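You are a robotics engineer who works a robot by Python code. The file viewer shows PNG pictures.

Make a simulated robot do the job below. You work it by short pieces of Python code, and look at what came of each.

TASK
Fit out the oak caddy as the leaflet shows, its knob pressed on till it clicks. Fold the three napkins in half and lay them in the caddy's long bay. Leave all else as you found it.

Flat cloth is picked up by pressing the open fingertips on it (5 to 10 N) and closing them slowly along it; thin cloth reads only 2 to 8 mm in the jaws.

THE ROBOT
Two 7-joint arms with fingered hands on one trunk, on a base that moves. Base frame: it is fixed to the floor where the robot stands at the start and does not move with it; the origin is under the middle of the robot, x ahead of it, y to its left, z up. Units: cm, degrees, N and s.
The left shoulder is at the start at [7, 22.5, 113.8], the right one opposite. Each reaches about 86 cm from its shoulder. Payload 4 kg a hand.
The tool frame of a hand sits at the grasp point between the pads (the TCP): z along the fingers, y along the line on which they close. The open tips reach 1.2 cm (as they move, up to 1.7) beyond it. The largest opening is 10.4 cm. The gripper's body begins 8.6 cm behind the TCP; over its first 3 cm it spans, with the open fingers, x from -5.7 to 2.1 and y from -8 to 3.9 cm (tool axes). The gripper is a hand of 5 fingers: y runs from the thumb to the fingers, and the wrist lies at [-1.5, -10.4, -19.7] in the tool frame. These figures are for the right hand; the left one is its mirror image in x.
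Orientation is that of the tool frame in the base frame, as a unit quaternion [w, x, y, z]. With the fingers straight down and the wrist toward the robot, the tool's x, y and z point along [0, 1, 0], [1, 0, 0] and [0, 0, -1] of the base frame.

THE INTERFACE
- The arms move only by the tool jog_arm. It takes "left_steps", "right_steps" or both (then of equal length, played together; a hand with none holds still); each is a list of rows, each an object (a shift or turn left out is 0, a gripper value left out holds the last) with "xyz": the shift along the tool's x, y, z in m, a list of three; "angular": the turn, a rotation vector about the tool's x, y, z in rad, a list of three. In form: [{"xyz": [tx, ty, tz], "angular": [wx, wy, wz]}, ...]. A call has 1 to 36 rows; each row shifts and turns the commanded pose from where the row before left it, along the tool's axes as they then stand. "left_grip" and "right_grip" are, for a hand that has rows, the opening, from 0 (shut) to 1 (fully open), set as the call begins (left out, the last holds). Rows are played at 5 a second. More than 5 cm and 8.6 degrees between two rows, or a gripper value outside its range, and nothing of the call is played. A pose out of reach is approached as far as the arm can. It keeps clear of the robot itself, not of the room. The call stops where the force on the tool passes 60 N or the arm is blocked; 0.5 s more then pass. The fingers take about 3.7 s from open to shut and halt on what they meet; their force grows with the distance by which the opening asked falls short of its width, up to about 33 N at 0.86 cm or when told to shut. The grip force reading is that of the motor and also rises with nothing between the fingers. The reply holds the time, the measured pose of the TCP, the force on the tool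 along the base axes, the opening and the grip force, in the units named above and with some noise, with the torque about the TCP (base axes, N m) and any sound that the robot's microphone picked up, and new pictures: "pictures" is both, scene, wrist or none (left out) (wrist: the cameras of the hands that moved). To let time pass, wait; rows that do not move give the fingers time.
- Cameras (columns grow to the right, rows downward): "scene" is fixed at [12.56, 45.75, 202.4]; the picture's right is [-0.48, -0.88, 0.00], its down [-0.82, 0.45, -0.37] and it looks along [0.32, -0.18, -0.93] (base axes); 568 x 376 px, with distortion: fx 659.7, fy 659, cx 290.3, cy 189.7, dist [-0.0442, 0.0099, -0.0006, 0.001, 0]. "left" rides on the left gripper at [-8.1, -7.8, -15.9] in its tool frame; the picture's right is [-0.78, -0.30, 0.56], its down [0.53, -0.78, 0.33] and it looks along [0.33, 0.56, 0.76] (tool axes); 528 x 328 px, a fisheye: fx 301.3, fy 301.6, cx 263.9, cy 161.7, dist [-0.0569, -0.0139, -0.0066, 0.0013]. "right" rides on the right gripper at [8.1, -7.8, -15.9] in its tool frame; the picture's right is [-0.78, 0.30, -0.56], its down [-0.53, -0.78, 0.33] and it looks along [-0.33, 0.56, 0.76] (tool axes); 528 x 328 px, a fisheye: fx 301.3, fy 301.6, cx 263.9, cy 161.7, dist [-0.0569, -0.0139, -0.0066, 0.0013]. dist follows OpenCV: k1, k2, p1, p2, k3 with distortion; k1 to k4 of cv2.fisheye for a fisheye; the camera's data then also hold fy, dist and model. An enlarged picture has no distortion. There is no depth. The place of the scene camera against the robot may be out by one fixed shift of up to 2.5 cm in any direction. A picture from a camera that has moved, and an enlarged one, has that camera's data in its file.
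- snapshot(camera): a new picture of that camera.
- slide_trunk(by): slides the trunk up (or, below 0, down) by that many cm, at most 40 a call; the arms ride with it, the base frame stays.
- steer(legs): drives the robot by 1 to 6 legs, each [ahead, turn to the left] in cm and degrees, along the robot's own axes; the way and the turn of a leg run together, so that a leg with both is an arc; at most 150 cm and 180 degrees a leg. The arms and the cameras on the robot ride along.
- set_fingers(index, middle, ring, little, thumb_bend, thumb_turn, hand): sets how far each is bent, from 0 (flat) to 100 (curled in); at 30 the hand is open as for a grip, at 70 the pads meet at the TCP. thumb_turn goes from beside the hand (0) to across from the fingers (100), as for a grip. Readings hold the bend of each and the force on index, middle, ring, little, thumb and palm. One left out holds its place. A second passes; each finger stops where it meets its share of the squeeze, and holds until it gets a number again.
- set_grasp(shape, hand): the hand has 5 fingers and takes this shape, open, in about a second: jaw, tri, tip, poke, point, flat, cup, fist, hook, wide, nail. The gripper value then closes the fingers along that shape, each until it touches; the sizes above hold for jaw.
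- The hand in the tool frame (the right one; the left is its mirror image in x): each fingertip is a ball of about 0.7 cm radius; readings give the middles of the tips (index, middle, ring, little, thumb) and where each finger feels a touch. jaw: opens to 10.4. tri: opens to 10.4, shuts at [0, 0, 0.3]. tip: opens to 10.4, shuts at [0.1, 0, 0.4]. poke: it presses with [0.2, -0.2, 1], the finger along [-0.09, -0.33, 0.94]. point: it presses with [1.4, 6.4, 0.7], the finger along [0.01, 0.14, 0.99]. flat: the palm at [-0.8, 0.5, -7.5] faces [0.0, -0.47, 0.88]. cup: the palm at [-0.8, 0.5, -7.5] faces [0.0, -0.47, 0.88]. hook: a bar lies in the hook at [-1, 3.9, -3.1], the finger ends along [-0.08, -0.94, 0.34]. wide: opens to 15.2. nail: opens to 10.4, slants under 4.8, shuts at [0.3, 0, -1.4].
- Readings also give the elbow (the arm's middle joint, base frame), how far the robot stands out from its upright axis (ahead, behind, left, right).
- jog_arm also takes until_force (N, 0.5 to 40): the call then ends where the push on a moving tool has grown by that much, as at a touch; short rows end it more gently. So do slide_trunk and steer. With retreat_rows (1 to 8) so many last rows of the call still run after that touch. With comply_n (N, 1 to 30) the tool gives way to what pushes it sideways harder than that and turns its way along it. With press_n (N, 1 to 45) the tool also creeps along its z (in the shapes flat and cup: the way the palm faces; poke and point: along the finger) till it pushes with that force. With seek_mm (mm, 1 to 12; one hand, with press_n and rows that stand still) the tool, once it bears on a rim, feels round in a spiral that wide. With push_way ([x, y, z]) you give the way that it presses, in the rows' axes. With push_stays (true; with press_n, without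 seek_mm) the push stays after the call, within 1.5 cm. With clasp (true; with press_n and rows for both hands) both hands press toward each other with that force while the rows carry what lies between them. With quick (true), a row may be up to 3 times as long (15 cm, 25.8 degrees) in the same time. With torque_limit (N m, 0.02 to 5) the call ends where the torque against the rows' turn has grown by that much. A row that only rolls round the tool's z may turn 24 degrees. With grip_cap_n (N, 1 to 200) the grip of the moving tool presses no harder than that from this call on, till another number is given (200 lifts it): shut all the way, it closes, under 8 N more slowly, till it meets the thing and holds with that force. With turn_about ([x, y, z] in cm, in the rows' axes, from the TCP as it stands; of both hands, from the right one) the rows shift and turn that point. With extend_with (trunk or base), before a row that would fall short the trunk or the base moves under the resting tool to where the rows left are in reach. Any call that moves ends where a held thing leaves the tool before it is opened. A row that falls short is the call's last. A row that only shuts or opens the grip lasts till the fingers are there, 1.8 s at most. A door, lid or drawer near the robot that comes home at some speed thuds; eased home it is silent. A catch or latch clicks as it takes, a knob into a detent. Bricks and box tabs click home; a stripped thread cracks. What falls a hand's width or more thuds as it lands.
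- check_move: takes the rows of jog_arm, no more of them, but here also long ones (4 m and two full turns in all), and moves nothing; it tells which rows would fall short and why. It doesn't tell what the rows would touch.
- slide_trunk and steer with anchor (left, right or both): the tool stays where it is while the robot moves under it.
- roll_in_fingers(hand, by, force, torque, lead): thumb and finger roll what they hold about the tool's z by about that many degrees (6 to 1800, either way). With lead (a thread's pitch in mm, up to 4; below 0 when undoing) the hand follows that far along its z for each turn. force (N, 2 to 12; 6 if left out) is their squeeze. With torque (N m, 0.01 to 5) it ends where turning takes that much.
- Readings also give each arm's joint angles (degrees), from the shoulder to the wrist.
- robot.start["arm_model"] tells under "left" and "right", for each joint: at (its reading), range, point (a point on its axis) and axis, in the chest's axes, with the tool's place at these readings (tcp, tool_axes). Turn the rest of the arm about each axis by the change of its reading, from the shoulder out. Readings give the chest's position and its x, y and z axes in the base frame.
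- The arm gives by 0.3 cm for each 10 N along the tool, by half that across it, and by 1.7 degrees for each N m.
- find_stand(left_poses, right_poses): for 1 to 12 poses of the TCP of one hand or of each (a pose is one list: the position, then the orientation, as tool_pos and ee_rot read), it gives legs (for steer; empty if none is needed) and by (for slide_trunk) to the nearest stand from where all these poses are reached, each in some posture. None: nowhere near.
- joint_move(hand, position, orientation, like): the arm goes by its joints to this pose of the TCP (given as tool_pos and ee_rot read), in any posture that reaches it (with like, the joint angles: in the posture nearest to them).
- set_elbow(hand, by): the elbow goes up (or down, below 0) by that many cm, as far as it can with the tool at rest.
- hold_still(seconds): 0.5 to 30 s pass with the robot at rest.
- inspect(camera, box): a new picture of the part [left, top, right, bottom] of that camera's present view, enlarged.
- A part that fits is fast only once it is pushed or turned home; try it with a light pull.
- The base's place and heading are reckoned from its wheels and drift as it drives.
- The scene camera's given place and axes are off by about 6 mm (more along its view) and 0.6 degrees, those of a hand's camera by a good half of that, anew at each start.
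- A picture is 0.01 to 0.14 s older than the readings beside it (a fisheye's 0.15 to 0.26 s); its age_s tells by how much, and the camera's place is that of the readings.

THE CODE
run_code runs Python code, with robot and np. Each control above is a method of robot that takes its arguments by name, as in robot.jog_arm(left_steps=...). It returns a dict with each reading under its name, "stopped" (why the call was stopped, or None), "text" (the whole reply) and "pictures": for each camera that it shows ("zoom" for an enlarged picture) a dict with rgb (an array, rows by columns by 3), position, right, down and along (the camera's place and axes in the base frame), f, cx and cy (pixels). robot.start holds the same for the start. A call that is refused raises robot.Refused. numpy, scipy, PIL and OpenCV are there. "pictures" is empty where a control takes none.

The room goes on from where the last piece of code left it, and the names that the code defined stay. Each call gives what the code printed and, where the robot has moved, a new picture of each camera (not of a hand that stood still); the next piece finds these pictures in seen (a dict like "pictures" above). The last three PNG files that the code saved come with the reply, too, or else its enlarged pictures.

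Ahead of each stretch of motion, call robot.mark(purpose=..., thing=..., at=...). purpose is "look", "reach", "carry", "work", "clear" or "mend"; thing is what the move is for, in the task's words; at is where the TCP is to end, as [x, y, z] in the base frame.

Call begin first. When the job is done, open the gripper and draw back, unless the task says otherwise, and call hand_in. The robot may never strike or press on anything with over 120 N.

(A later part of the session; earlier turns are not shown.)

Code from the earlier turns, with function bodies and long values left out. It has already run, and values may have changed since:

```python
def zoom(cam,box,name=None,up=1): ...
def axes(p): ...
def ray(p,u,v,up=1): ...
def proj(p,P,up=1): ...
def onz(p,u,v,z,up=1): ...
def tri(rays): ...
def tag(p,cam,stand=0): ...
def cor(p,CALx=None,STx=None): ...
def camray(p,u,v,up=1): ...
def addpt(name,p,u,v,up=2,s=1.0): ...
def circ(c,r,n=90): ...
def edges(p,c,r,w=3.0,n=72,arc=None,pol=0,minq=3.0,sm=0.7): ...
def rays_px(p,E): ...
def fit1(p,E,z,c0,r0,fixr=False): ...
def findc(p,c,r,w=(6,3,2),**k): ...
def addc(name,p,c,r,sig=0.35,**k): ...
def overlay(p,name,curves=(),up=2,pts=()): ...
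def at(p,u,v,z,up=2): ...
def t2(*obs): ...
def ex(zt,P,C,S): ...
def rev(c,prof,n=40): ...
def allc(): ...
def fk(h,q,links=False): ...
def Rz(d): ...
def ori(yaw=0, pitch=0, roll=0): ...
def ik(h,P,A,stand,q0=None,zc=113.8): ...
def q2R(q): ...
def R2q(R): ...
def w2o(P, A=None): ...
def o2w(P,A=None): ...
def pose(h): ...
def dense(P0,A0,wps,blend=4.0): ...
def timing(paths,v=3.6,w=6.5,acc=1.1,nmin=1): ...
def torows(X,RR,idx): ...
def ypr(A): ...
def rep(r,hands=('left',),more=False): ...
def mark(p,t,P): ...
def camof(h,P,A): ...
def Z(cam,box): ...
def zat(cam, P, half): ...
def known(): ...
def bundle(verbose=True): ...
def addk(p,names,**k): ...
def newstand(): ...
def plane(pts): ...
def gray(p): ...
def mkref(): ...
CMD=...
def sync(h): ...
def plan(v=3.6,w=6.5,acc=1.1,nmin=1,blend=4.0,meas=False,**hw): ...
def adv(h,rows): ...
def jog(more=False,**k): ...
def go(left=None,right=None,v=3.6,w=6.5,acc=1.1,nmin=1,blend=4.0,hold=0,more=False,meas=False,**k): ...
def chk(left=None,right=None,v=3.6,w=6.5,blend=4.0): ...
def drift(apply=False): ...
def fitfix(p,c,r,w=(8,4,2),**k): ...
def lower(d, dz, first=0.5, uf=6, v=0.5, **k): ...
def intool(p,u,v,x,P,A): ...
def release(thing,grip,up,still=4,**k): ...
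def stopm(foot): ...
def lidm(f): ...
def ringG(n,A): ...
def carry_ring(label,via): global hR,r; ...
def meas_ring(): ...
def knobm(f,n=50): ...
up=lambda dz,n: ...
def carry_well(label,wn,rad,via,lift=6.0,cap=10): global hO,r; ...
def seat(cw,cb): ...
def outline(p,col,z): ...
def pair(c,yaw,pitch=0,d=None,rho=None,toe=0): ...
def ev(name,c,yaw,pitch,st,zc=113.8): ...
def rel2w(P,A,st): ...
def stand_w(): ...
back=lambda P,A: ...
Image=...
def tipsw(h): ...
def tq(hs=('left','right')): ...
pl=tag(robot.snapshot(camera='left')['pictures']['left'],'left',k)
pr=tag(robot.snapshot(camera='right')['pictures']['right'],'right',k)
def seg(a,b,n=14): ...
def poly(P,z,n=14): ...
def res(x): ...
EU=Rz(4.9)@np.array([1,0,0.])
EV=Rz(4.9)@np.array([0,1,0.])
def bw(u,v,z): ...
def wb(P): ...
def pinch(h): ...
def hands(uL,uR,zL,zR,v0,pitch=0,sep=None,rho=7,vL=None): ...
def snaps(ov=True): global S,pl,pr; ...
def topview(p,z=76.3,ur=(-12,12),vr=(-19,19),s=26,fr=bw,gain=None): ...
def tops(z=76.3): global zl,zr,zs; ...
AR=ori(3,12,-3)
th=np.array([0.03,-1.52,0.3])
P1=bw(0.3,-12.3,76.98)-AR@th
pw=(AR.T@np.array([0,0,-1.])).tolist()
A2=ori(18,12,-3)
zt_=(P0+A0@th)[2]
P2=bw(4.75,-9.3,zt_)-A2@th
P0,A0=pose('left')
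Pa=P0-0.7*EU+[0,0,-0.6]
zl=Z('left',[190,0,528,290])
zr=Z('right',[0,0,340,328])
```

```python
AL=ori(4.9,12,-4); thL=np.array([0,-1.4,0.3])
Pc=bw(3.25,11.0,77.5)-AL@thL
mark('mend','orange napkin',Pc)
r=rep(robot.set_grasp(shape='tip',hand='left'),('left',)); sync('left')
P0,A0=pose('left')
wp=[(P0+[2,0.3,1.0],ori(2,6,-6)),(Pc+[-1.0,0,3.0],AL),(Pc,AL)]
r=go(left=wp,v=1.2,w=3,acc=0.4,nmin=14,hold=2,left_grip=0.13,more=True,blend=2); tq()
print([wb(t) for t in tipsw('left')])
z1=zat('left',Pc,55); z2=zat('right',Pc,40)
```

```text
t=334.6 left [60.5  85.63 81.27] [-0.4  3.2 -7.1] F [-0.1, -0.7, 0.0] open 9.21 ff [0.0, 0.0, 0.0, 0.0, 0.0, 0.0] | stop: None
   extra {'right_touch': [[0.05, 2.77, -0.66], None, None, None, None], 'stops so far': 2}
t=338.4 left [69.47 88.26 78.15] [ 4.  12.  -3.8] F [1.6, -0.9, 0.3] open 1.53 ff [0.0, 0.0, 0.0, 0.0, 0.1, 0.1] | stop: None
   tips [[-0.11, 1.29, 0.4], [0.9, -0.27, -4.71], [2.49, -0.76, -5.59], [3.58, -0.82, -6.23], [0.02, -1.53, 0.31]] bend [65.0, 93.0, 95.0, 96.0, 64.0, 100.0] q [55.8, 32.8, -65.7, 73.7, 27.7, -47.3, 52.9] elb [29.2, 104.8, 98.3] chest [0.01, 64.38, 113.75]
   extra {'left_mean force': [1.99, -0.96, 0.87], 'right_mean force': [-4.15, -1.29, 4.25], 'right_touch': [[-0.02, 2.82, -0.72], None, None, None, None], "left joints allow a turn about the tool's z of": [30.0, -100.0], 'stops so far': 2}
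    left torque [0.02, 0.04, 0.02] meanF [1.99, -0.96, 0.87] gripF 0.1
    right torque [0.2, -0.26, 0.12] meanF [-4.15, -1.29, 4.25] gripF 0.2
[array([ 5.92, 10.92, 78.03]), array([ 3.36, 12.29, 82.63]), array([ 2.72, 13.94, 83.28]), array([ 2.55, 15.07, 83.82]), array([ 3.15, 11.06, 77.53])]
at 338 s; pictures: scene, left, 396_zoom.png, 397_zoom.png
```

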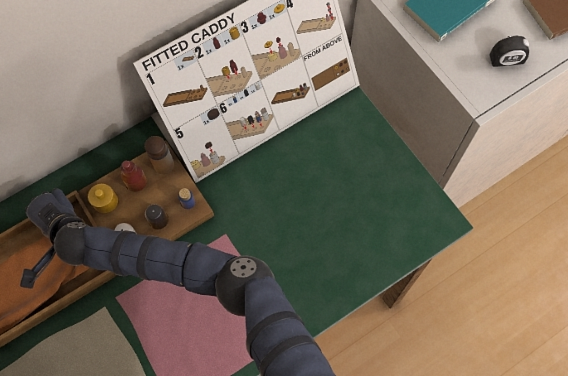

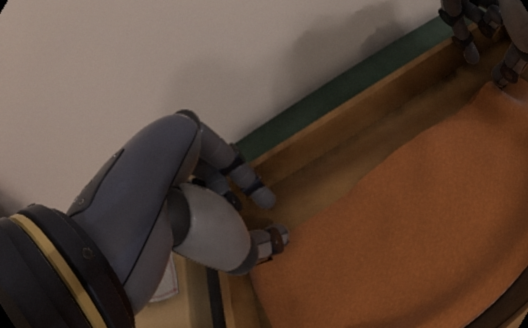

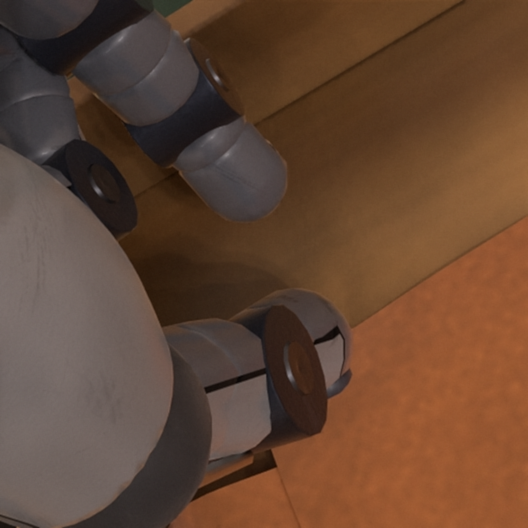

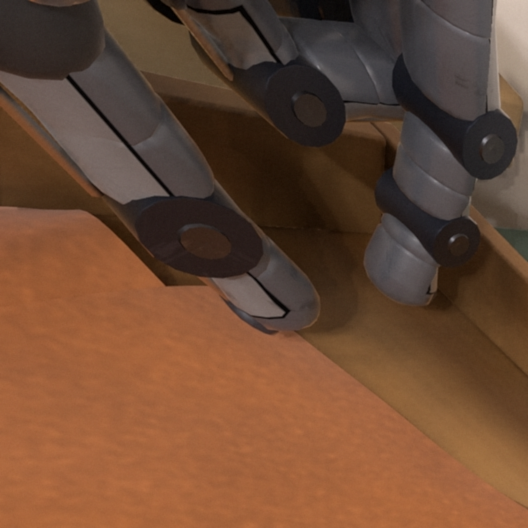

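```python
for n,p,u,v in (('fr',z2,295,332),('fr',z2,528,515),('notch',z2,165,287),('side',z2,215,287),('botL',z2,88,210),('fr',z1,353,327),('fr',z1,528,217),('notch',z1,276,467),('side',z1,302,527),('bot',z1,195,497)): print(n,wb(at(p,u,v,76.3,1)))
```

```text
fr [ 3.78 11.2  76.3 ]
fr [ 4.46  4.89 76.3 ]
notch [ 2.35 12.53 76.3 ]
side [ 3.21 12.53 76.3 ]
botL [ 2.52 14.54 76.3 ]
fr [ 3.87 10.68 76.3 ]
fr [ 4.13  7.53 76.3 ]
notch [ 2.37 12.49 76.3 ]
side [ 1.36 12.3  76.3 ]
bot [ 2.54 13.95 76.3 ]
at 338 s; pictures: none, as the robot has not moved
```

```python
thL=np.array([0.02,-1.53,0.31]); pwL=(AL.T@np.array([0,0,-1.])).tolist()
P1=bw(3.3,11.0,76.98)-AL@thL
r=go(left=[(P1,AL)],v=0.3,nmin=2,hold=2,press_n=5,push_way=pwL); tq(('left',)); print([wb(t) for t in tipsw('left')])
P0,A0=o2w(*CMD['left'])
r=go(left=[(P0+1.8*EV-0.1*EU,A0)],v=0.35,acc=0.2,hold=1,press_n=5,push_way=pwL); tq(); print([wb(t) for t in tipsw('left')])
zl=Z('left',[190,0,528,328]); zr=Z('right',[0,0,340,328])
Image.fromarray(topview(zl)).save('a.png'); Image.fromarray(topview(zr)).save('b.png')
```

```text
t=339.7 left [69.63 88.2  77.52] [ 4.  12.  -3.8] F [0.6, -3.3, 6.0] open 1.29 ff [0.0, 0.0, 0.1, 0.1, 0.2, 0.0] | stop: None
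   extra {'left_mean force': [0.49, -2.83, 4.45], 'right_mean force': [-3.3, -0.74, 3.66], 'right_touch': [[0.03, 2.89, -0.73], None, None, None, None], "left joints allow a turn about the tool's z of": [30.0, -90.0], 'stops so far': 2}
    left torque [0.38, 0.41, 0.38] meanF [0.49, -2.83, 4.45] gripF 0.1
[array([ 6.08, 10.85, 77.4 ]), array([ 3.52, 12.21, 82.  ]), array([ 2.87, 13.87, 82.65]), array([ 2.7 , 14.99, 83.19]), array([ 3.43, 11.01, 76.9 ])]
t=341.8 left [69.38 89.92 77.54] [ 4.  12.1 -3.9] F [2.4, -2.7, 6.5] open 1.36 ff [0.0, 0.1, 0.1, 0.1, 0.1, 0.1] | stop: None
   extra {'right_touch': [[-0.06, 3.0, -0.94], None, None, None, None], "left joints allow a turn about the tool's z of": [20.0, -100.0], 'stops so far': 2}
    left torque [0.21, 0.59, -0.1] meanF None gripF 0.1
    right torque [0.15, -0.15, 0.1] meanF None gripF 0.1
[array([ 5.98, 12.59, 77.43]), array([ 3.4 , 13.96, 82.02]), array([ 2.77, 15.6 , 82.66]), array([ 2.6 , 16.74, 83.2 ]), array([ 3.15, 12.57, 76.99])]
at 342 s; pictures: scene, left, a.png, b.png
```

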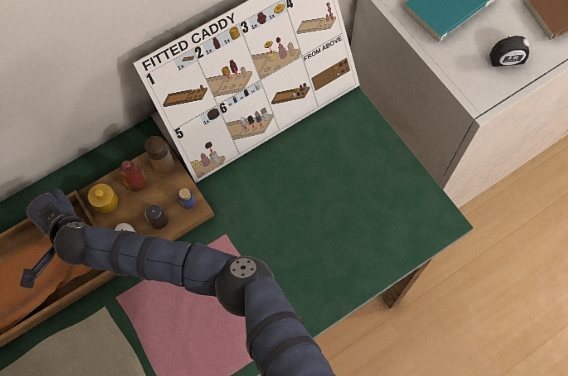

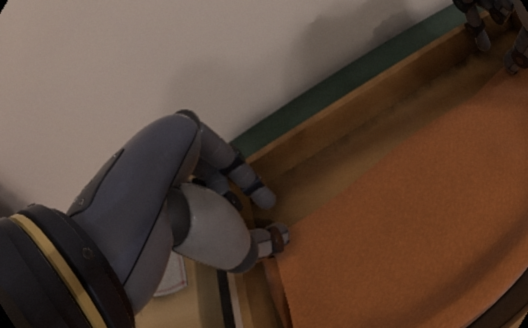

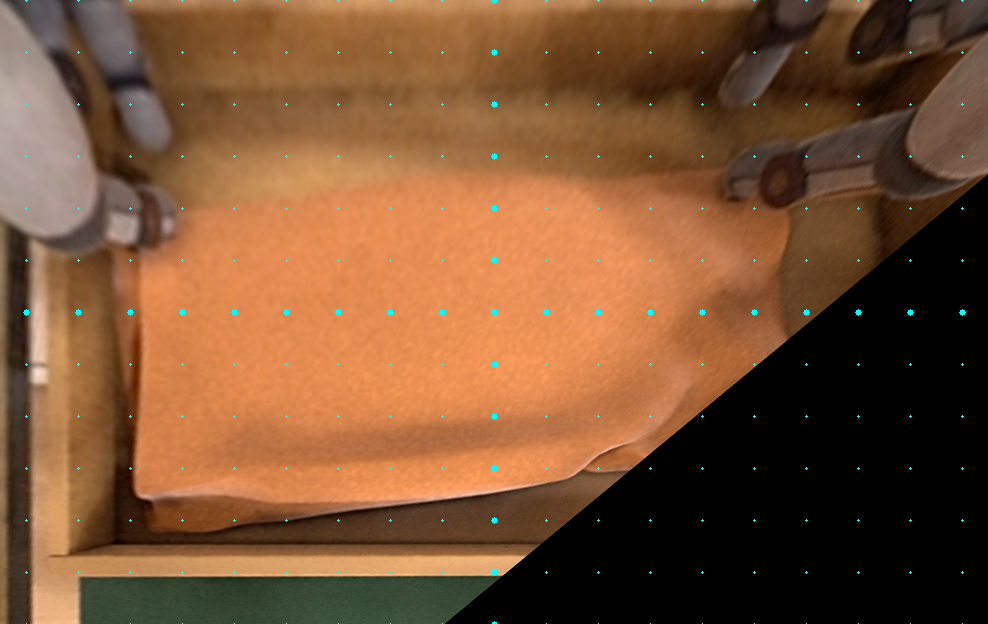

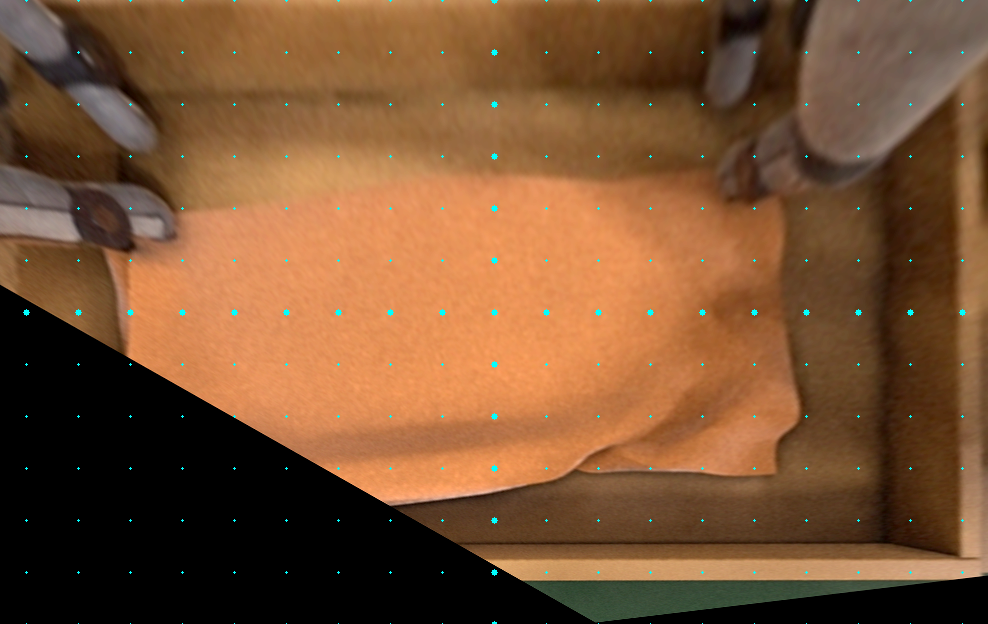

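```python
sync('left'); sync('right')
cB=np.array([39.5,77.9]); yB=4.5; BACK=2.0; DD=9.1
def pinchpair(c,yaw,z,back=BACK,pitch=-0.5):
    ex=Rz(yaw)@np.array([1,0,0.]); return pair(np.r_[c,z]-back*ex,yaw,pitch,DD,7)
(HL,AHL),(HR,AHR)=pinchpair(cB,yB,83.0)
PL,AL0=pose('left'); PR,AR0=pose('right')
Lw=[(PL+[-0.1,-0.1,1.5],AL0),(PL+[-2.5,-0.8,6.5],ori(4.5,10,-5)),(HL+[8,0.6,2],ori(yB,2,-7)),(HL,AHL)]
Rw=[(PR+[-0.4,0,1.5],AR0),(PR+[-3.5,0,6.5],ori(13,10,0)),(HR+[8,0.6,2],ori(yB,2,7)),(HR,AHR)]
chk(left=Lw,right=Rw,v=3.0,blend=3)
mark('clear','orange napkin',(Lw[1][0]+Rw[1][0])/2)
r=go(left=Lw[:2],right=Rw[:2],v=1.8,acc=0.5,blend=2,hold=1)
zl=Z('left',[190,0,528,328]); zr=Z('right',[0,0,340,328])
Image.fromarray(topview(zl)).save('a.png'); Image.fromarray(topview(zr)).save('b.png')
```

```text
16 rows: ['every row is in reach', 'left fingertips at the last pose, as now bent (base frame): [[39.2, 86.6, 82.4], [37.5, 88.1, 87.3], [37.0, 89.7, 87.9], [36.8, 90.9, 88.5], [36.4, 86.4, 82.5]]']
t=344.3 left [67.03 89.27 83.73] [ 3.9 10.2 -4.6] F [1.2, -2.0, -0.8] open 1.36 ff [0.0, 0.0, 0.1, 0.0, 0.0, 0.1] | stop: None
t=344.3 right [69.24 68.61 83.94] [12.9  9.8  0.1] F [0.4, -0.2, -0.8] open 1.33 ff [0.0, 0.1, 0.1, 0.1, 0.0, 0.0] | stop: None
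   extra {"left joints allow a turn about the tool's z of": [100.0, -120.0], "right joints allow a turn about the tool's z of": [70.0, -80.0], 'stops so far': 2}
at 344 s; pictures: scene, right, left, a.png, b.png
```

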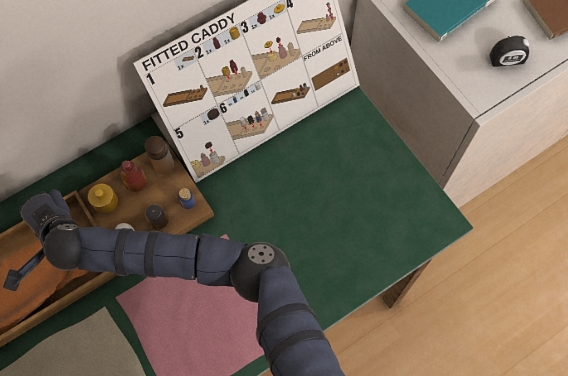

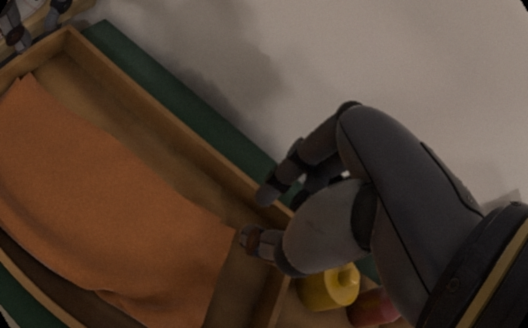

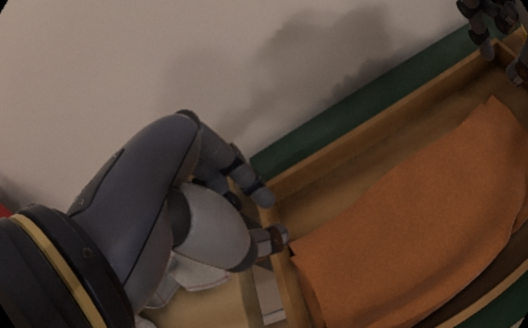

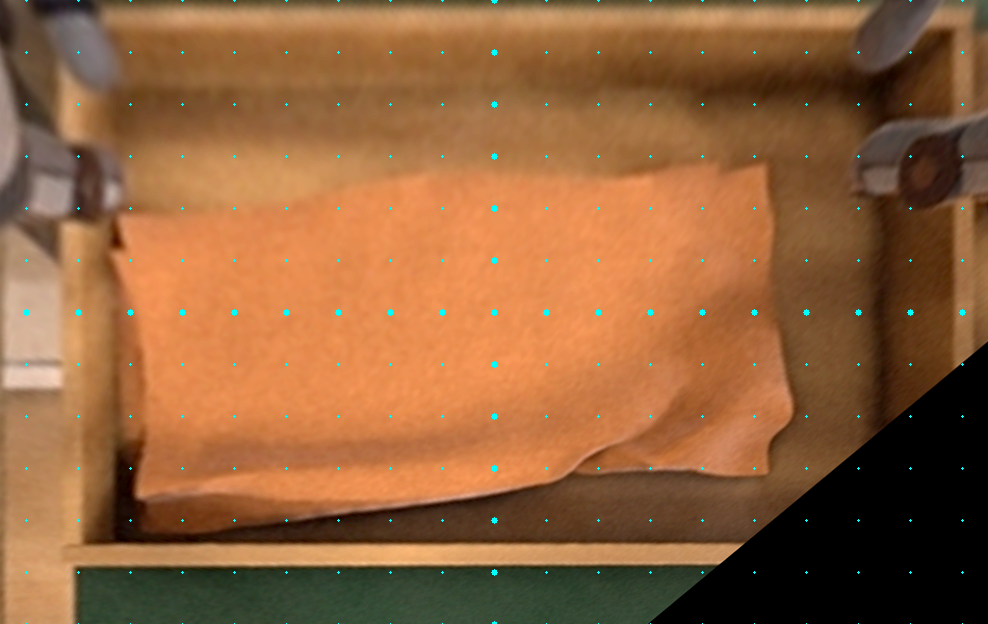

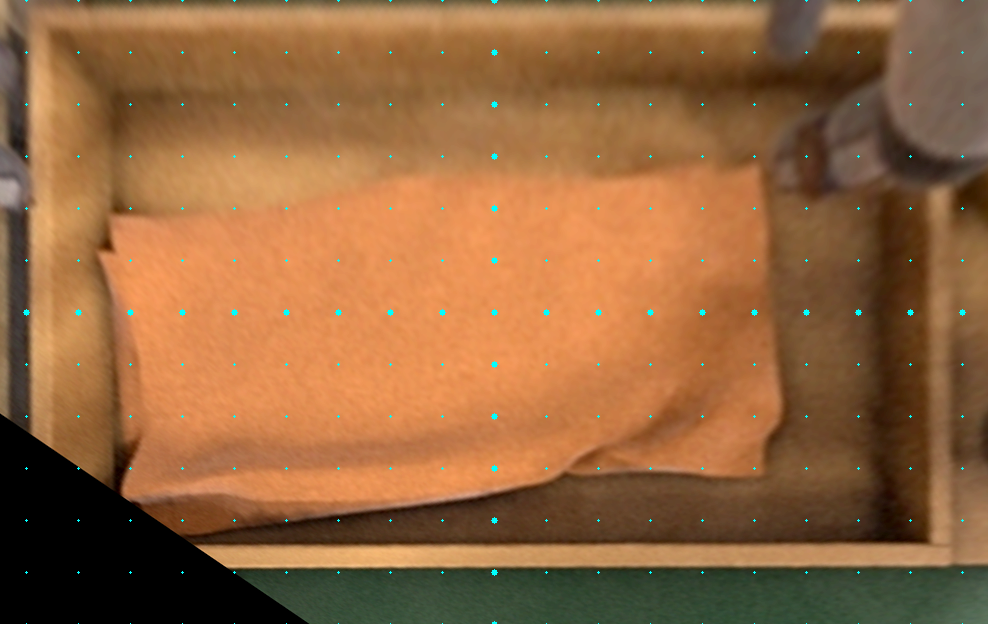

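```python
mark('reach','beige napkin',(HL+HR)/2)
r=go(left=Lw[2:],right=Rw[2:],v=3.6,acc=0.9,blend=3,hold=2,left_grip=0.5,right_grip=0.5,more=True); tq()
def nfr(c,yaw): 
    ex=Rz(yaw)@np.array([1,0,0.]); ey=Rz(yaw)@np.array([0,1,0.])
    return lambda u,v,z: np.r_[c,0]+u*ex+v*ey+np.array([0,0,z])
fB=nfr(cB,yB)
snaps()
Image.fromarray(np.hstack([topview(pl,75.2,(-16,16),(-16,16),18,fB),topview(pr,75.2,(-16,16),(-16,16),18,fB)])).save('c.png')
```

```text
t=347.4 left [36.88 86.86 82.74] [ 4.8 -0.7 -7. ] F [-1.2, 0.2, 1.9] open 5.03 ff [0.0, 0.0, 0.0, 0.1, 0.0, 0.0] | stop: None
   tips [[0.04, 3.28, 0.36], [0.9, -0.27, -4.71], [2.49, -0.76, -5.59], [3.58, -0.82, -6.23], [0.04, -3.4, 0.33]] bend [50.0, 93.0, 95.0, 96.0, 51.0, 100.0] q [37.7, 67.7, -63.5, 142.3, 27.5, -73.8, 78.5] elb [13.6, 117.5, 103.2] chest [0.12, 64.39, 113.81]
t=347.4 right [38.39 68.8  82.74] [ 4.2 -0.4  6.8] F [-0.1, 0.5, -0.3] open 5.13 ff [0.0, 0.1, 0.0, 0.0, 0.0, 0.0] | stop: None
   tips [[0.03, 3.31, 0.38], [-0.92, -0.37, -4.61], [-2.45, -0.7, -5.47], [-3.58, -0.9, -6.22], [0.01, -3.33, 0.26]] bend [49.0, 93.0, 95.0, 96.0, 51.0, 100.0] q [50.8, 19.7, -79.8, 126.7, 18.7, -102.7, 89.5] elb [33.6, 34.3, 94.1] chest [0.12, 64.39, 113.81]
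   extra {'left_mean force': [-1.19, 0.05, 1.87], 'right_mean force': [-0.1, 0.41, -0.07], "left joints allow a turn about the tool's z of": [250.0, -80.0], "right joints allow a turn about the tool's z of": [70.0, -260.0], 'stops so far': 2}
    left torque [0.26, 0.03, -0.01] meanF [-1.19, 0.05, 1.87] gripF 0.2
    right torque [-0.02, 0.18, 0.07] meanF [-0.1, 0.41, -0.07] gripF 0.1
at 347 s; pictures: scene, right, left, a.png, b.png, c.png
```

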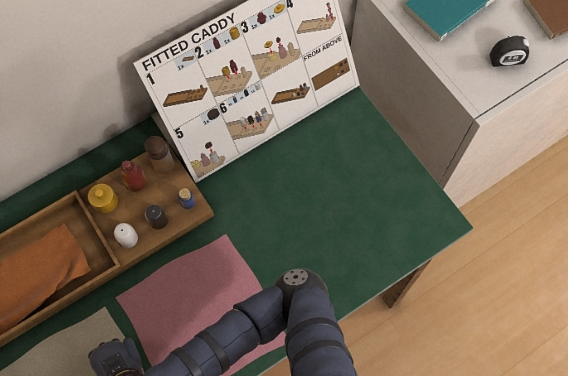

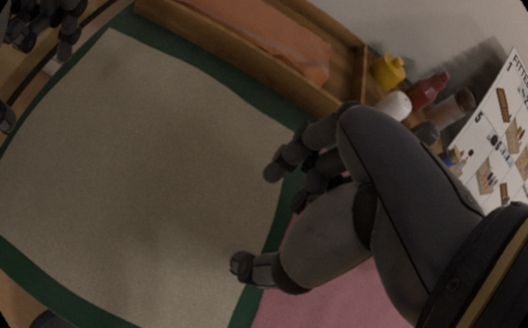

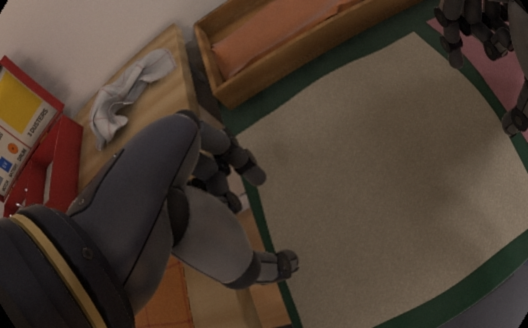

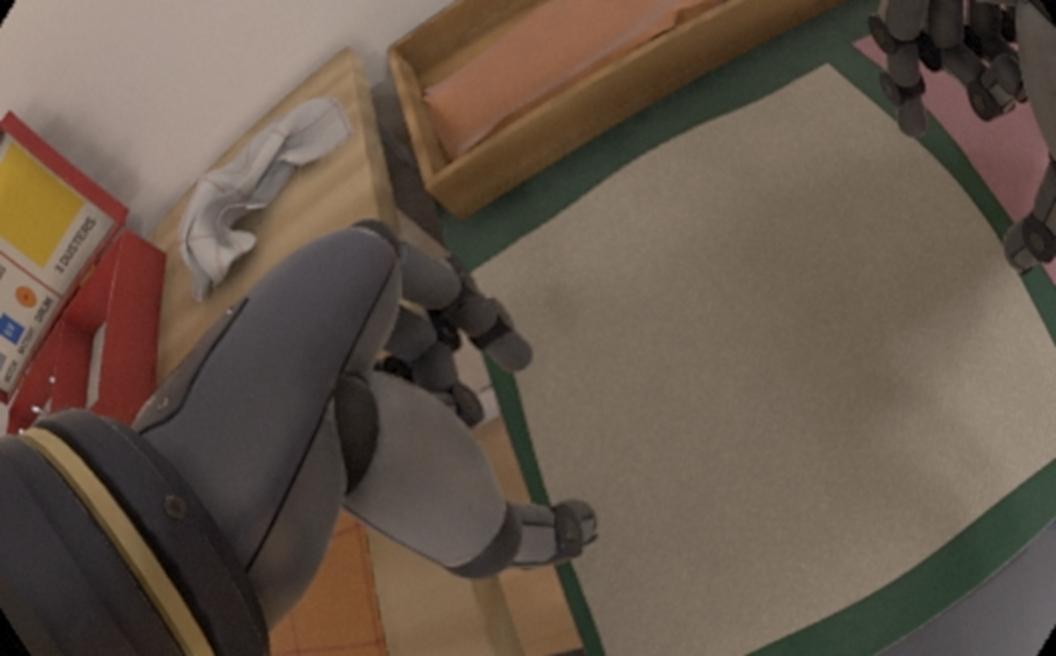

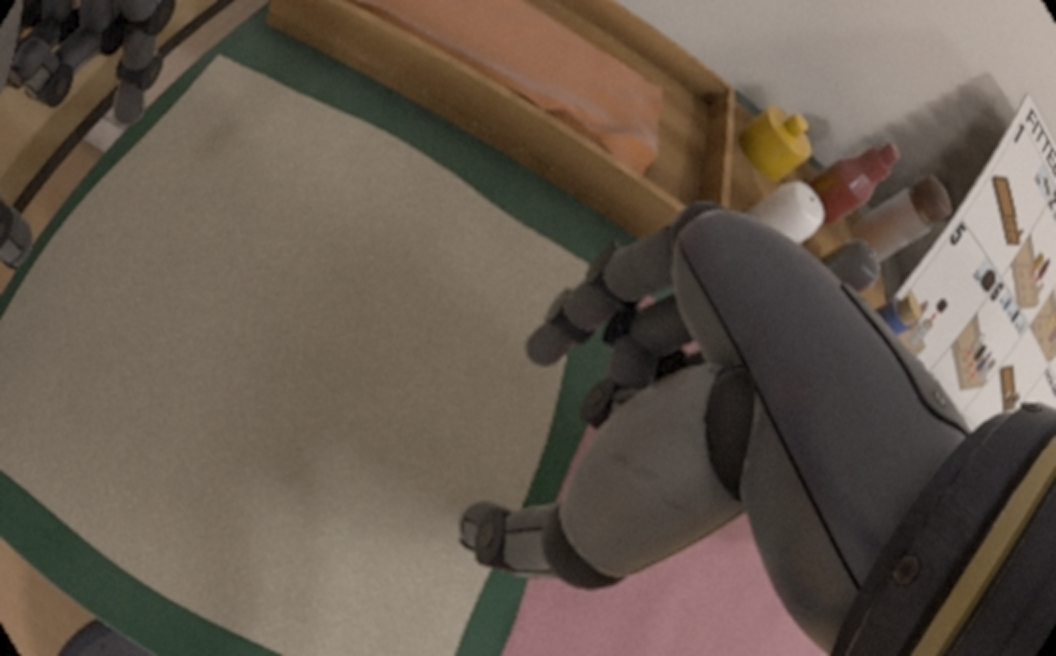

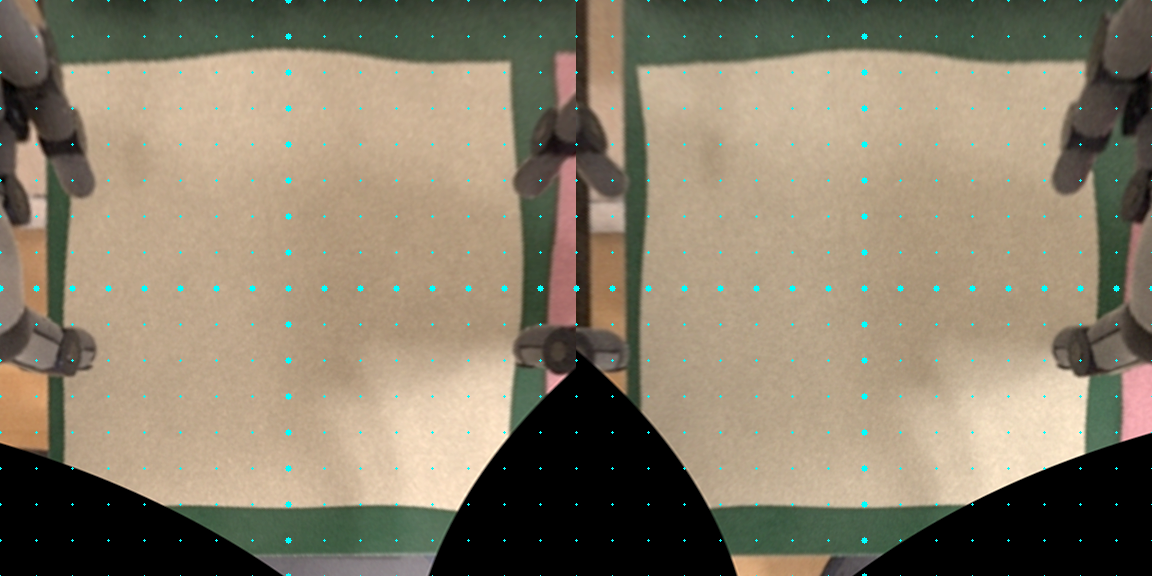

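```python
cB2=fB(0.1,-0.25,0)[:2]
(TL,AL),(TR,AR)=pinchpair(cB2,yB,76.55,pitch=-0.6)
mark('reach','beige napkin',(TL+TR)/2)
r=go(left=[(TL,AL)],right=[(TR,AR)],v=1.6,acc=0.6); tq()
r=go(left=[(TL-[0,0,0.3],AL)],right=[(TR-[0,0,0.3],AR)],v=0.3,nmin=1,hold=4,press_n=8,more=True); tq()
print(tipsw('left')[[0,4]],tipsw('right')[[0,4]])
```

```text
t=349.1 left [36.94 86.71 76.32] [ 4.8 -0.9 -7. ] F [1.8, -1.4, 1.1] open 5.03 ff [0.0, 0.1, 0.0, 0.0, 0.0, 0.1] | stop: None
t=349.1 right [38.47 68.61 76.33] [ 4.3 -0.8  7.3] F [-0.4, -0.7, 1.8] open 5.13 ff [0.1, 0.0, 0.0, 0.1, 0.0, 0.0] | stop: None
   extra {"left joints allow a turn about the tool's z of": [50.0, -90.0], "right joints allow a turn about the tool's z of": [30.0, -80.0], 'stops so far': 2}
    left torque [0.25, 0.45, 0.19] meanF None gripF 0.0
    right torque [0.1, 0.08, 0.24] meanF None gripF 0.0
t=350.8 left [37.05 86.66 76.18] [ 4.8 -0.1 -7. ] F [1.4, 1.8, 9.3] open 5.17 ff [0.1, 0.0, 0.0, 0.0, 0.1, 0.0] | stop: None
   tips [[0.02, 3.24, 0.38], [0.9, -0.27, -4.71], [2.49, -0.76, -5.59], [3.58, -0.82, -6.23], [0.0, -3.43, 0.3]] bend [50.0, 93.0, 95.0, 96.0, 50.0, 100.0] q [31.7, 64.5, -69.5, 134.8, 14.9, -66.8, 81.6] elb [13.3, 116.6, 100.6] chest [-0.02, 64.37, 113.79]
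t=350.8 right [38.48 68.65 76.19] [ 4.3 -0.2  7.3] F [-0.8, 0.8, 6.1] open 5.2 ff [0.0, 0.0, 0.1, 0.0, 0.0, 0.0] | stop: None
   tips [[0.03, 3.31, 0.38], [-0.92, -0.37, -4.61], [-2.45, -0.7, -5.47], [-3.58, -0.9, -6.22], [-0.02, -3.39, 0.19]] bend [50.0, 93.0, 95.0, 96.0, 50.0, 100.0] q [46.0, 22.2, -85.4, 120.7, 11.3, -92.7, 91.1] elb [31.5, 32.9, 92.2] chest [-0.02, 64.37, 113.79]
   extra {'left_mean force': [0.03, 1.43, 8.58], 'right_mean force': [-0.88, -0.1, 7.86], "left joints allow a turn about the tool's z of": [50.0, -90.0], "right joints allow a turn about the tool's z of": [30.0, -80.0], 'stops so far': 2}
    left torque [0.02, 0.24, 0.12] meanF [0.03, 1.43, 8.58] gripF 0.1
    right torque [-0.04, -0.25, 0.21] meanF [-0.88, -0.1, 7.86] gripF 0.0
[[40.28 86.9  75.79]
 [33.63 86.33 75.89]] [[41.77 68.98 75.8 ]
 [35.1  68.4  76.01]]
at 351 s; pictures: scene, right, left
```

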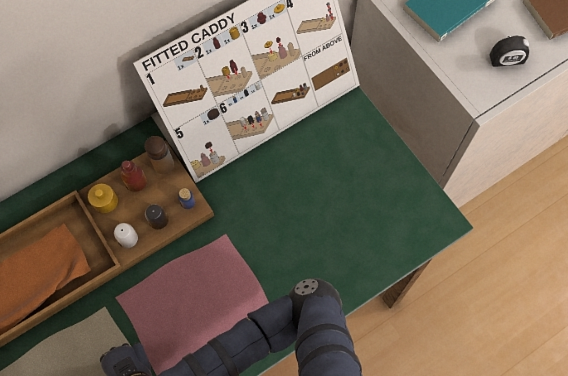

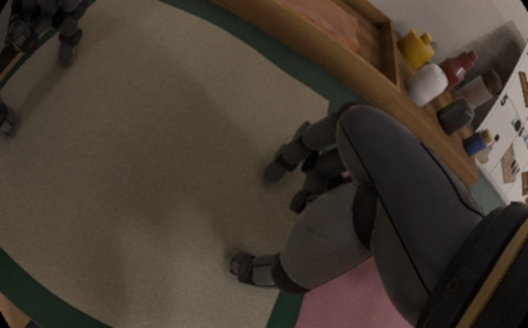

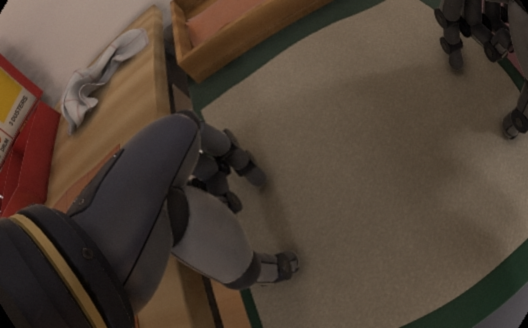

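```python
mark('work','beige napkin',(TL+TR)/2)
ZR0={'xyz':[0,0,0]}
stR=[{'xyz':[0,0,0],'angular':[-np.radians(0.25),0,0]}]*2+[ZR0]*12
r=jog(True,left_steps=[ZR0]*14,right_steps=stR,press_n=8,left_grip=0.0,right_grip=0.0,grip_cap_n=7); tq()
print(tipsw('left')[[0,4]],tipsw('right')[[0,4]])
z1=zat('left',pose('right')[0],45); z2=zat('right',pose('left')[0],45)
```

```text
t=353.2 left [37.12 86.61 76.21] [ 4.7  0.1 -7. ] F [0.5, -0.9, 3.4] open 2.65 ff [0.0, 0.0, 0.1, 0.1, 0.0, 0.0] | stop: stopped in row 10 (left hand): the held thing left the tool; the commanded pose is now the measured one
   tips [[-0.03, 2.59, 0.43], [0.81, -0.41, -4.67], [2.51, -0.72, -5.63], [3.75, -0.86, -6.18], [-0.01, -1.56, 0.28]] bend [55.0, 93.0, 95.0, 96.0, 63.0, 100.0] q [31.5, 64.6, -69.4, 135.0, 14.6, -66.7, 81.6] elb [13.2, 116.6, 100.6] chest [0.05, 64.37, 113.77]
t=353.2 right [38.45 68.63 76.29] [ 4.5 -0.2  7.5] F [0.0, 1.2, -0.2] open 2.52 ff [0.0, 0.0, 0.0, 0.0, 0.0, 0.0] | stop: stopped in row 10 (left hand): the held thing left the tool; the commanded pose is now the measured one
   tips [[-0.01, 2.57, 0.41], [-0.92, -0.37, -4.61], [-2.45, -0.7, -5.47], [-3.58, -0.9, -6.22], [-0.04, -1.59, 0.37]] bend [54.0, 93.0, 95.0, 96.0, 65.0, 100.0] q [45.9, 22.3, -85.3, 121.1, 11.2, -92.7, 91.0] elb [31.4, 32.8, 92.1] chest [0.05, 64.37, 113.77]
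   extra {'left_mean force': [2.05, 0.32, 7.04], 'right_mean force': [-0.5, 0.72, 7.76], "left joints allow a turn about the tool's z of": [50.0, -90.0], "right joints allow a turn about the tool's z of": [30.0, -80.0], 'stops so far': 2, 'stopped in row 10 (left hand)': 'the held thing left the tool; the commanded pose is now the measured one'}
    left torque [0.2, 0.16, 0.02] meanF [2.05, 0.32, 7.04] gripF 0.1
    right torque [-0.11, 0.05, 0.23] meanF [-0.5, 0.72, 7.76] gripF 0.0
[[39.71 86.74 75.79]
 [35.57 86.44 75.93]] [[41.01 68.88 75.87]
 [36.86 68.52 75.92]]
at 354 s; pictures: scene, right, left, 418_zoom.png, 419_zoom.png
```

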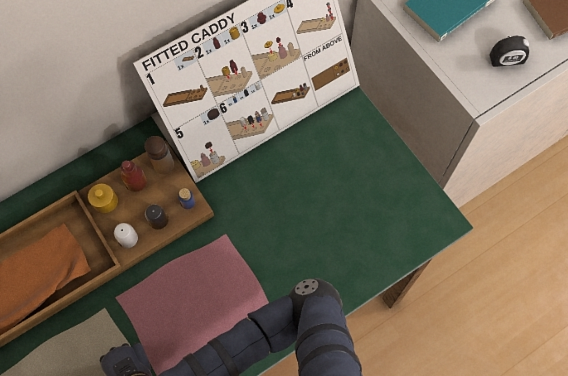

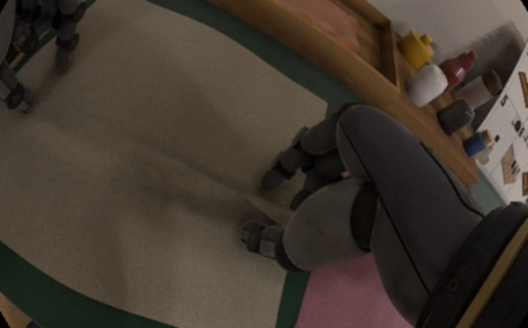

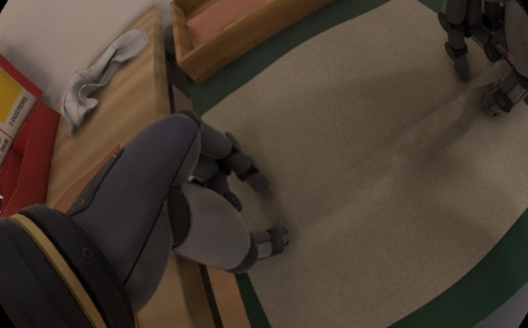

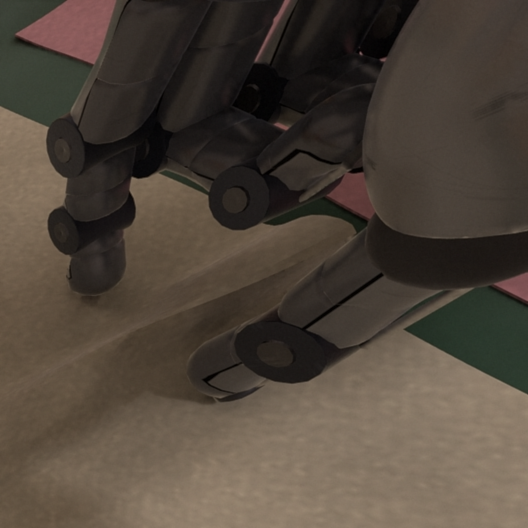

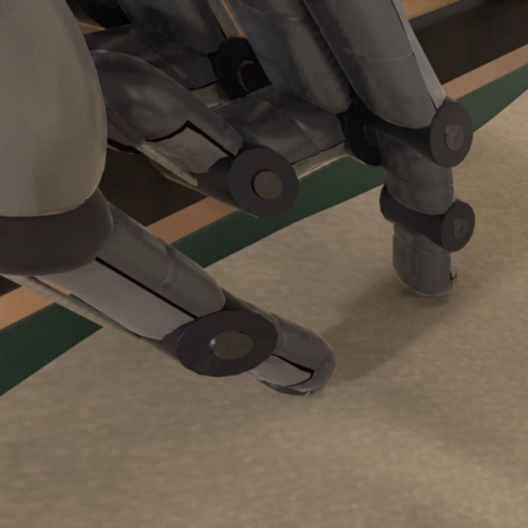

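```python
snaps()
zl=Z('left',[190,0,528,328]); zr=Z('right',[0,0,340,328])
Image.fromarray(np.hstack([topview(zl,75.2,(-16,16),(-16,16),18,fB),topview(zr,75.2,(-16,16),(-16,16),18,fB)])).save('c.png')
```

```text
at 355 s; pictures: a.png, b.png, c.png
```

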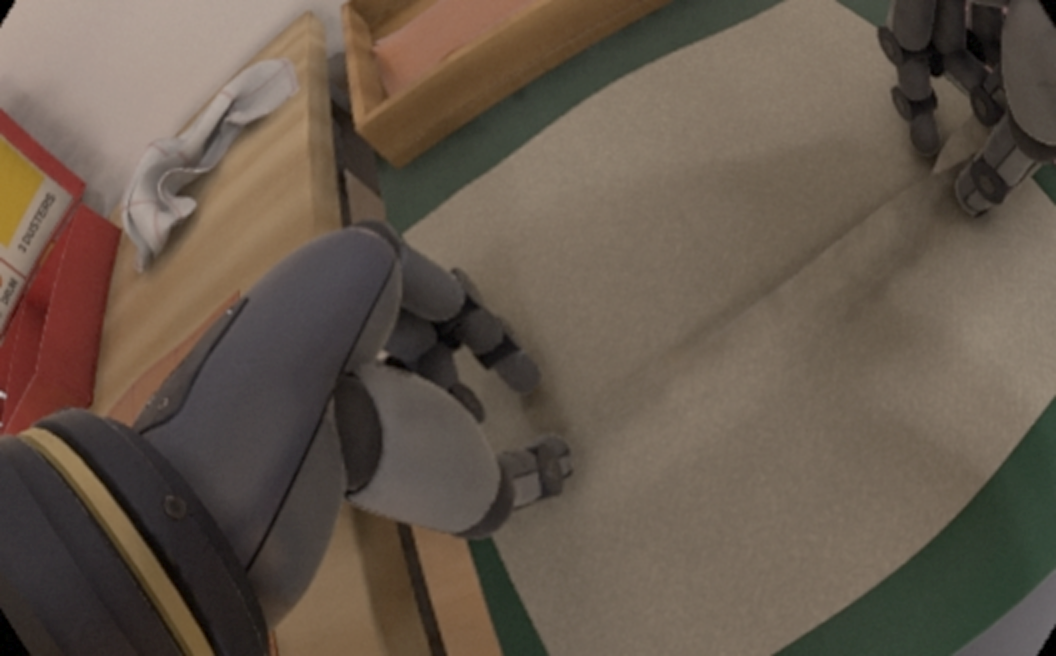

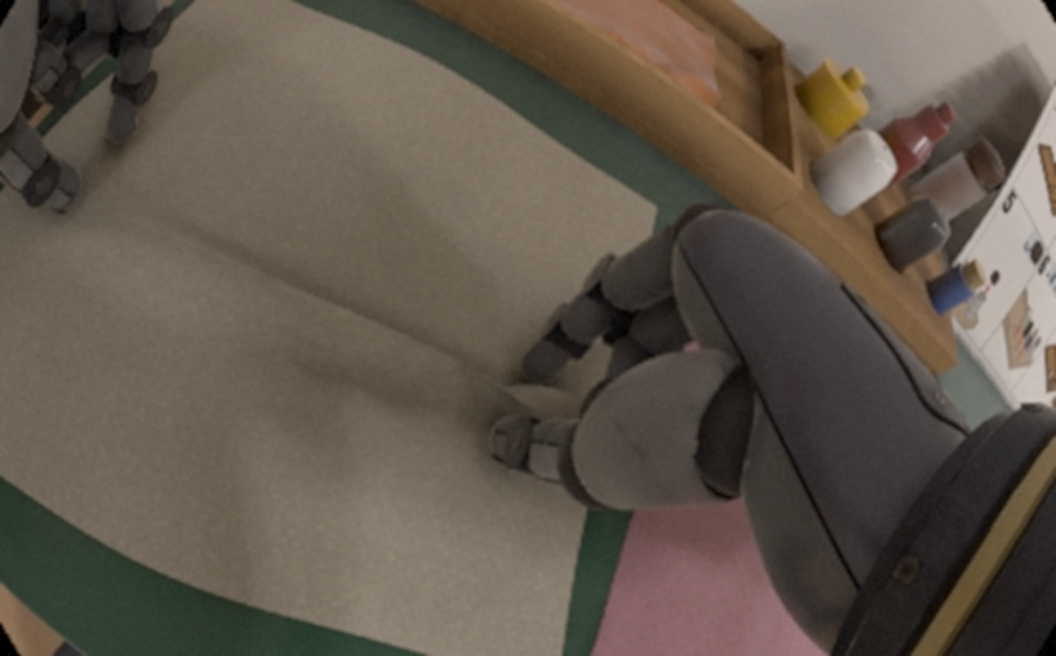

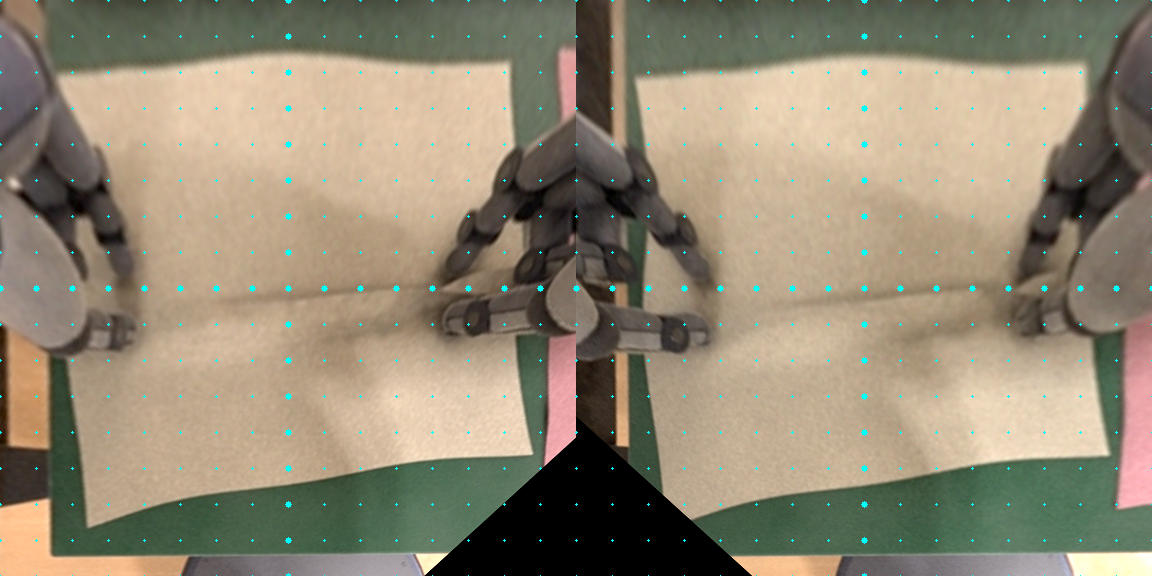

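```python
sync('left'); sync('right')
r=jog(True,right_steps=[ZR0]*7,press_n=6,right_grip=0.0,grip_cap_n=20); tq()
print(tipsw('left')[[0,4]],tipsw('right')[[0,4]],r['left_opening'],r['left_fingertips'])
z1=zat('left',pose('right')[0],45); z2=zat('right',pose('left')[0],45)
```

```text
t=356.5 right [38.45 68.79 76.15] [4.7 0.2 7.5] F [-0.6, 1.0, 5.0] open 0.51 ff [0.1, 0.0, 0.0, 0.0, 0.1, 0.1] | stop: None
   tips [[0.03, 1.86, 0.38], [-0.84, -0.13, -5.7], [-2.47, -0.5, -6.49], [-3.74, -0.44, -7.12], [-0.01, 0.51, 0.12]] bend [61.0, 99.0, 100.0, 100.0, 70.0, 100.0] q [45.7, 22.2, -85.5, 120.8, 10.5, -92.4, 91.1] elb [31.3, 32.9, 92.0] chest [0.03, 64.38, 113.79]
   extra {'left_mean force': [1.93, 0.01, 2.86], 'right_mean force': [0.06, 0.02, 5.46], "right joints allow a turn about the tool's z of": [30.0, -80.0], 'stops so far': 2}
    left torque [0.11, 0.2, 0.04] meanF [1.93, 0.01, 2.86] gripF 6.9
    right torque [0.12, -0.04, 0.23] meanF [0.06, 0.02, 5.46] gripF 19.8
[[37.59 86.43 75.99]
 [36.43 86.45 76.03]] [[40.3  69.02 75.78]
 [38.96 68.84 76.03]] 0.75 [[-0.21, 0.47, 0.2], [0.87, -0.42, -5.51], [2.42, -0.67, -6.29], [3.5, -0.61, -6.79], [-0.1, -0.69, 0.14]]
at 357 s; pictures: scene, right, left, 427_zoom.png, 428_zoom.png
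```

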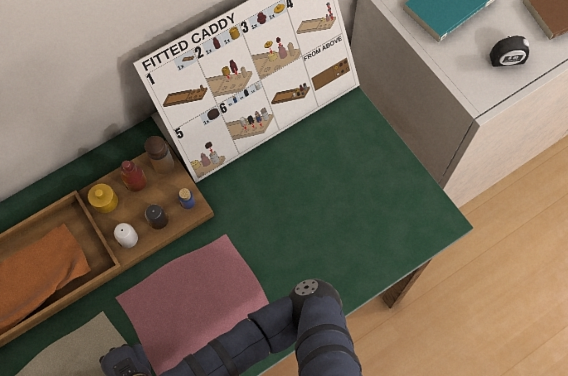

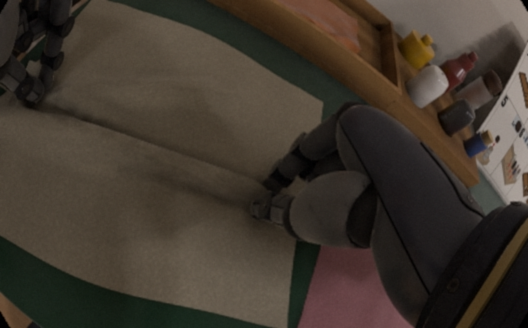

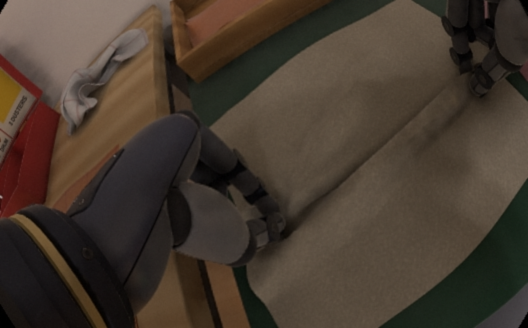

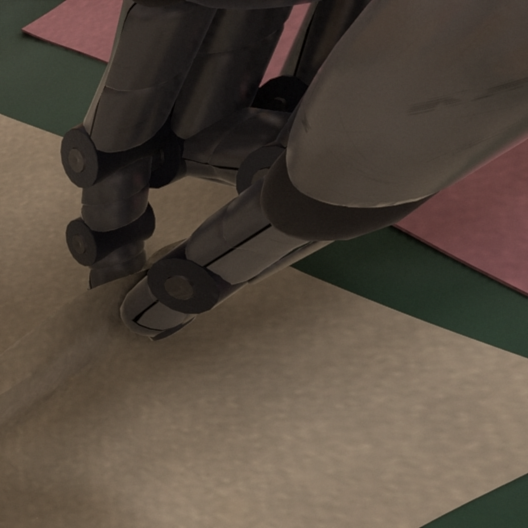

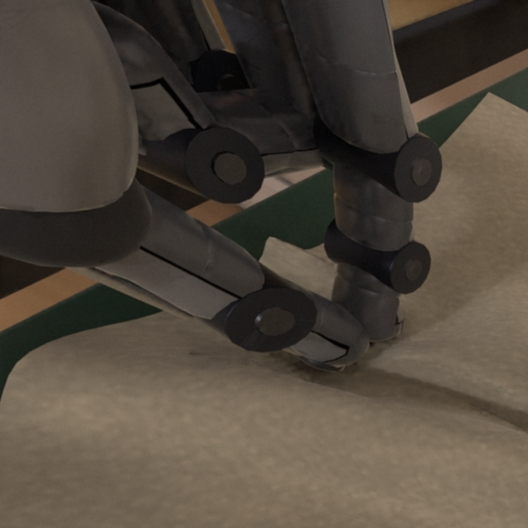

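```python
snaps()
zl=Z('left',[190,0,528,328]); zr=Z('right',[0,0,340,328])
Image.fromarray(np.hstack([topview(zl,75.2,(-16,16),(-16,16),18,fB),topview(zr,75.2,(-16,16),(-16,16),18,fB)])).save('c.png')
def nb(P,c=cB,yaw=yB): d=np.array(P)-np.r_[c,0]; return (Rz(-yaw)@d).round(2)
print([nb(t) for t in tipsw('left')[[0,4]]],[nb(t) for t in tipsw('right')[[0,4]]])
```

```text
[array([-1.23,  8.65, 75.99]), array([-2.39,  8.76, 76.03])] [array([ 0.1 , -8.92, 75.78]), array([-1.25, -8.99, 76.03])]
at 357 s; pictures: a.png, b.png, c.png
```

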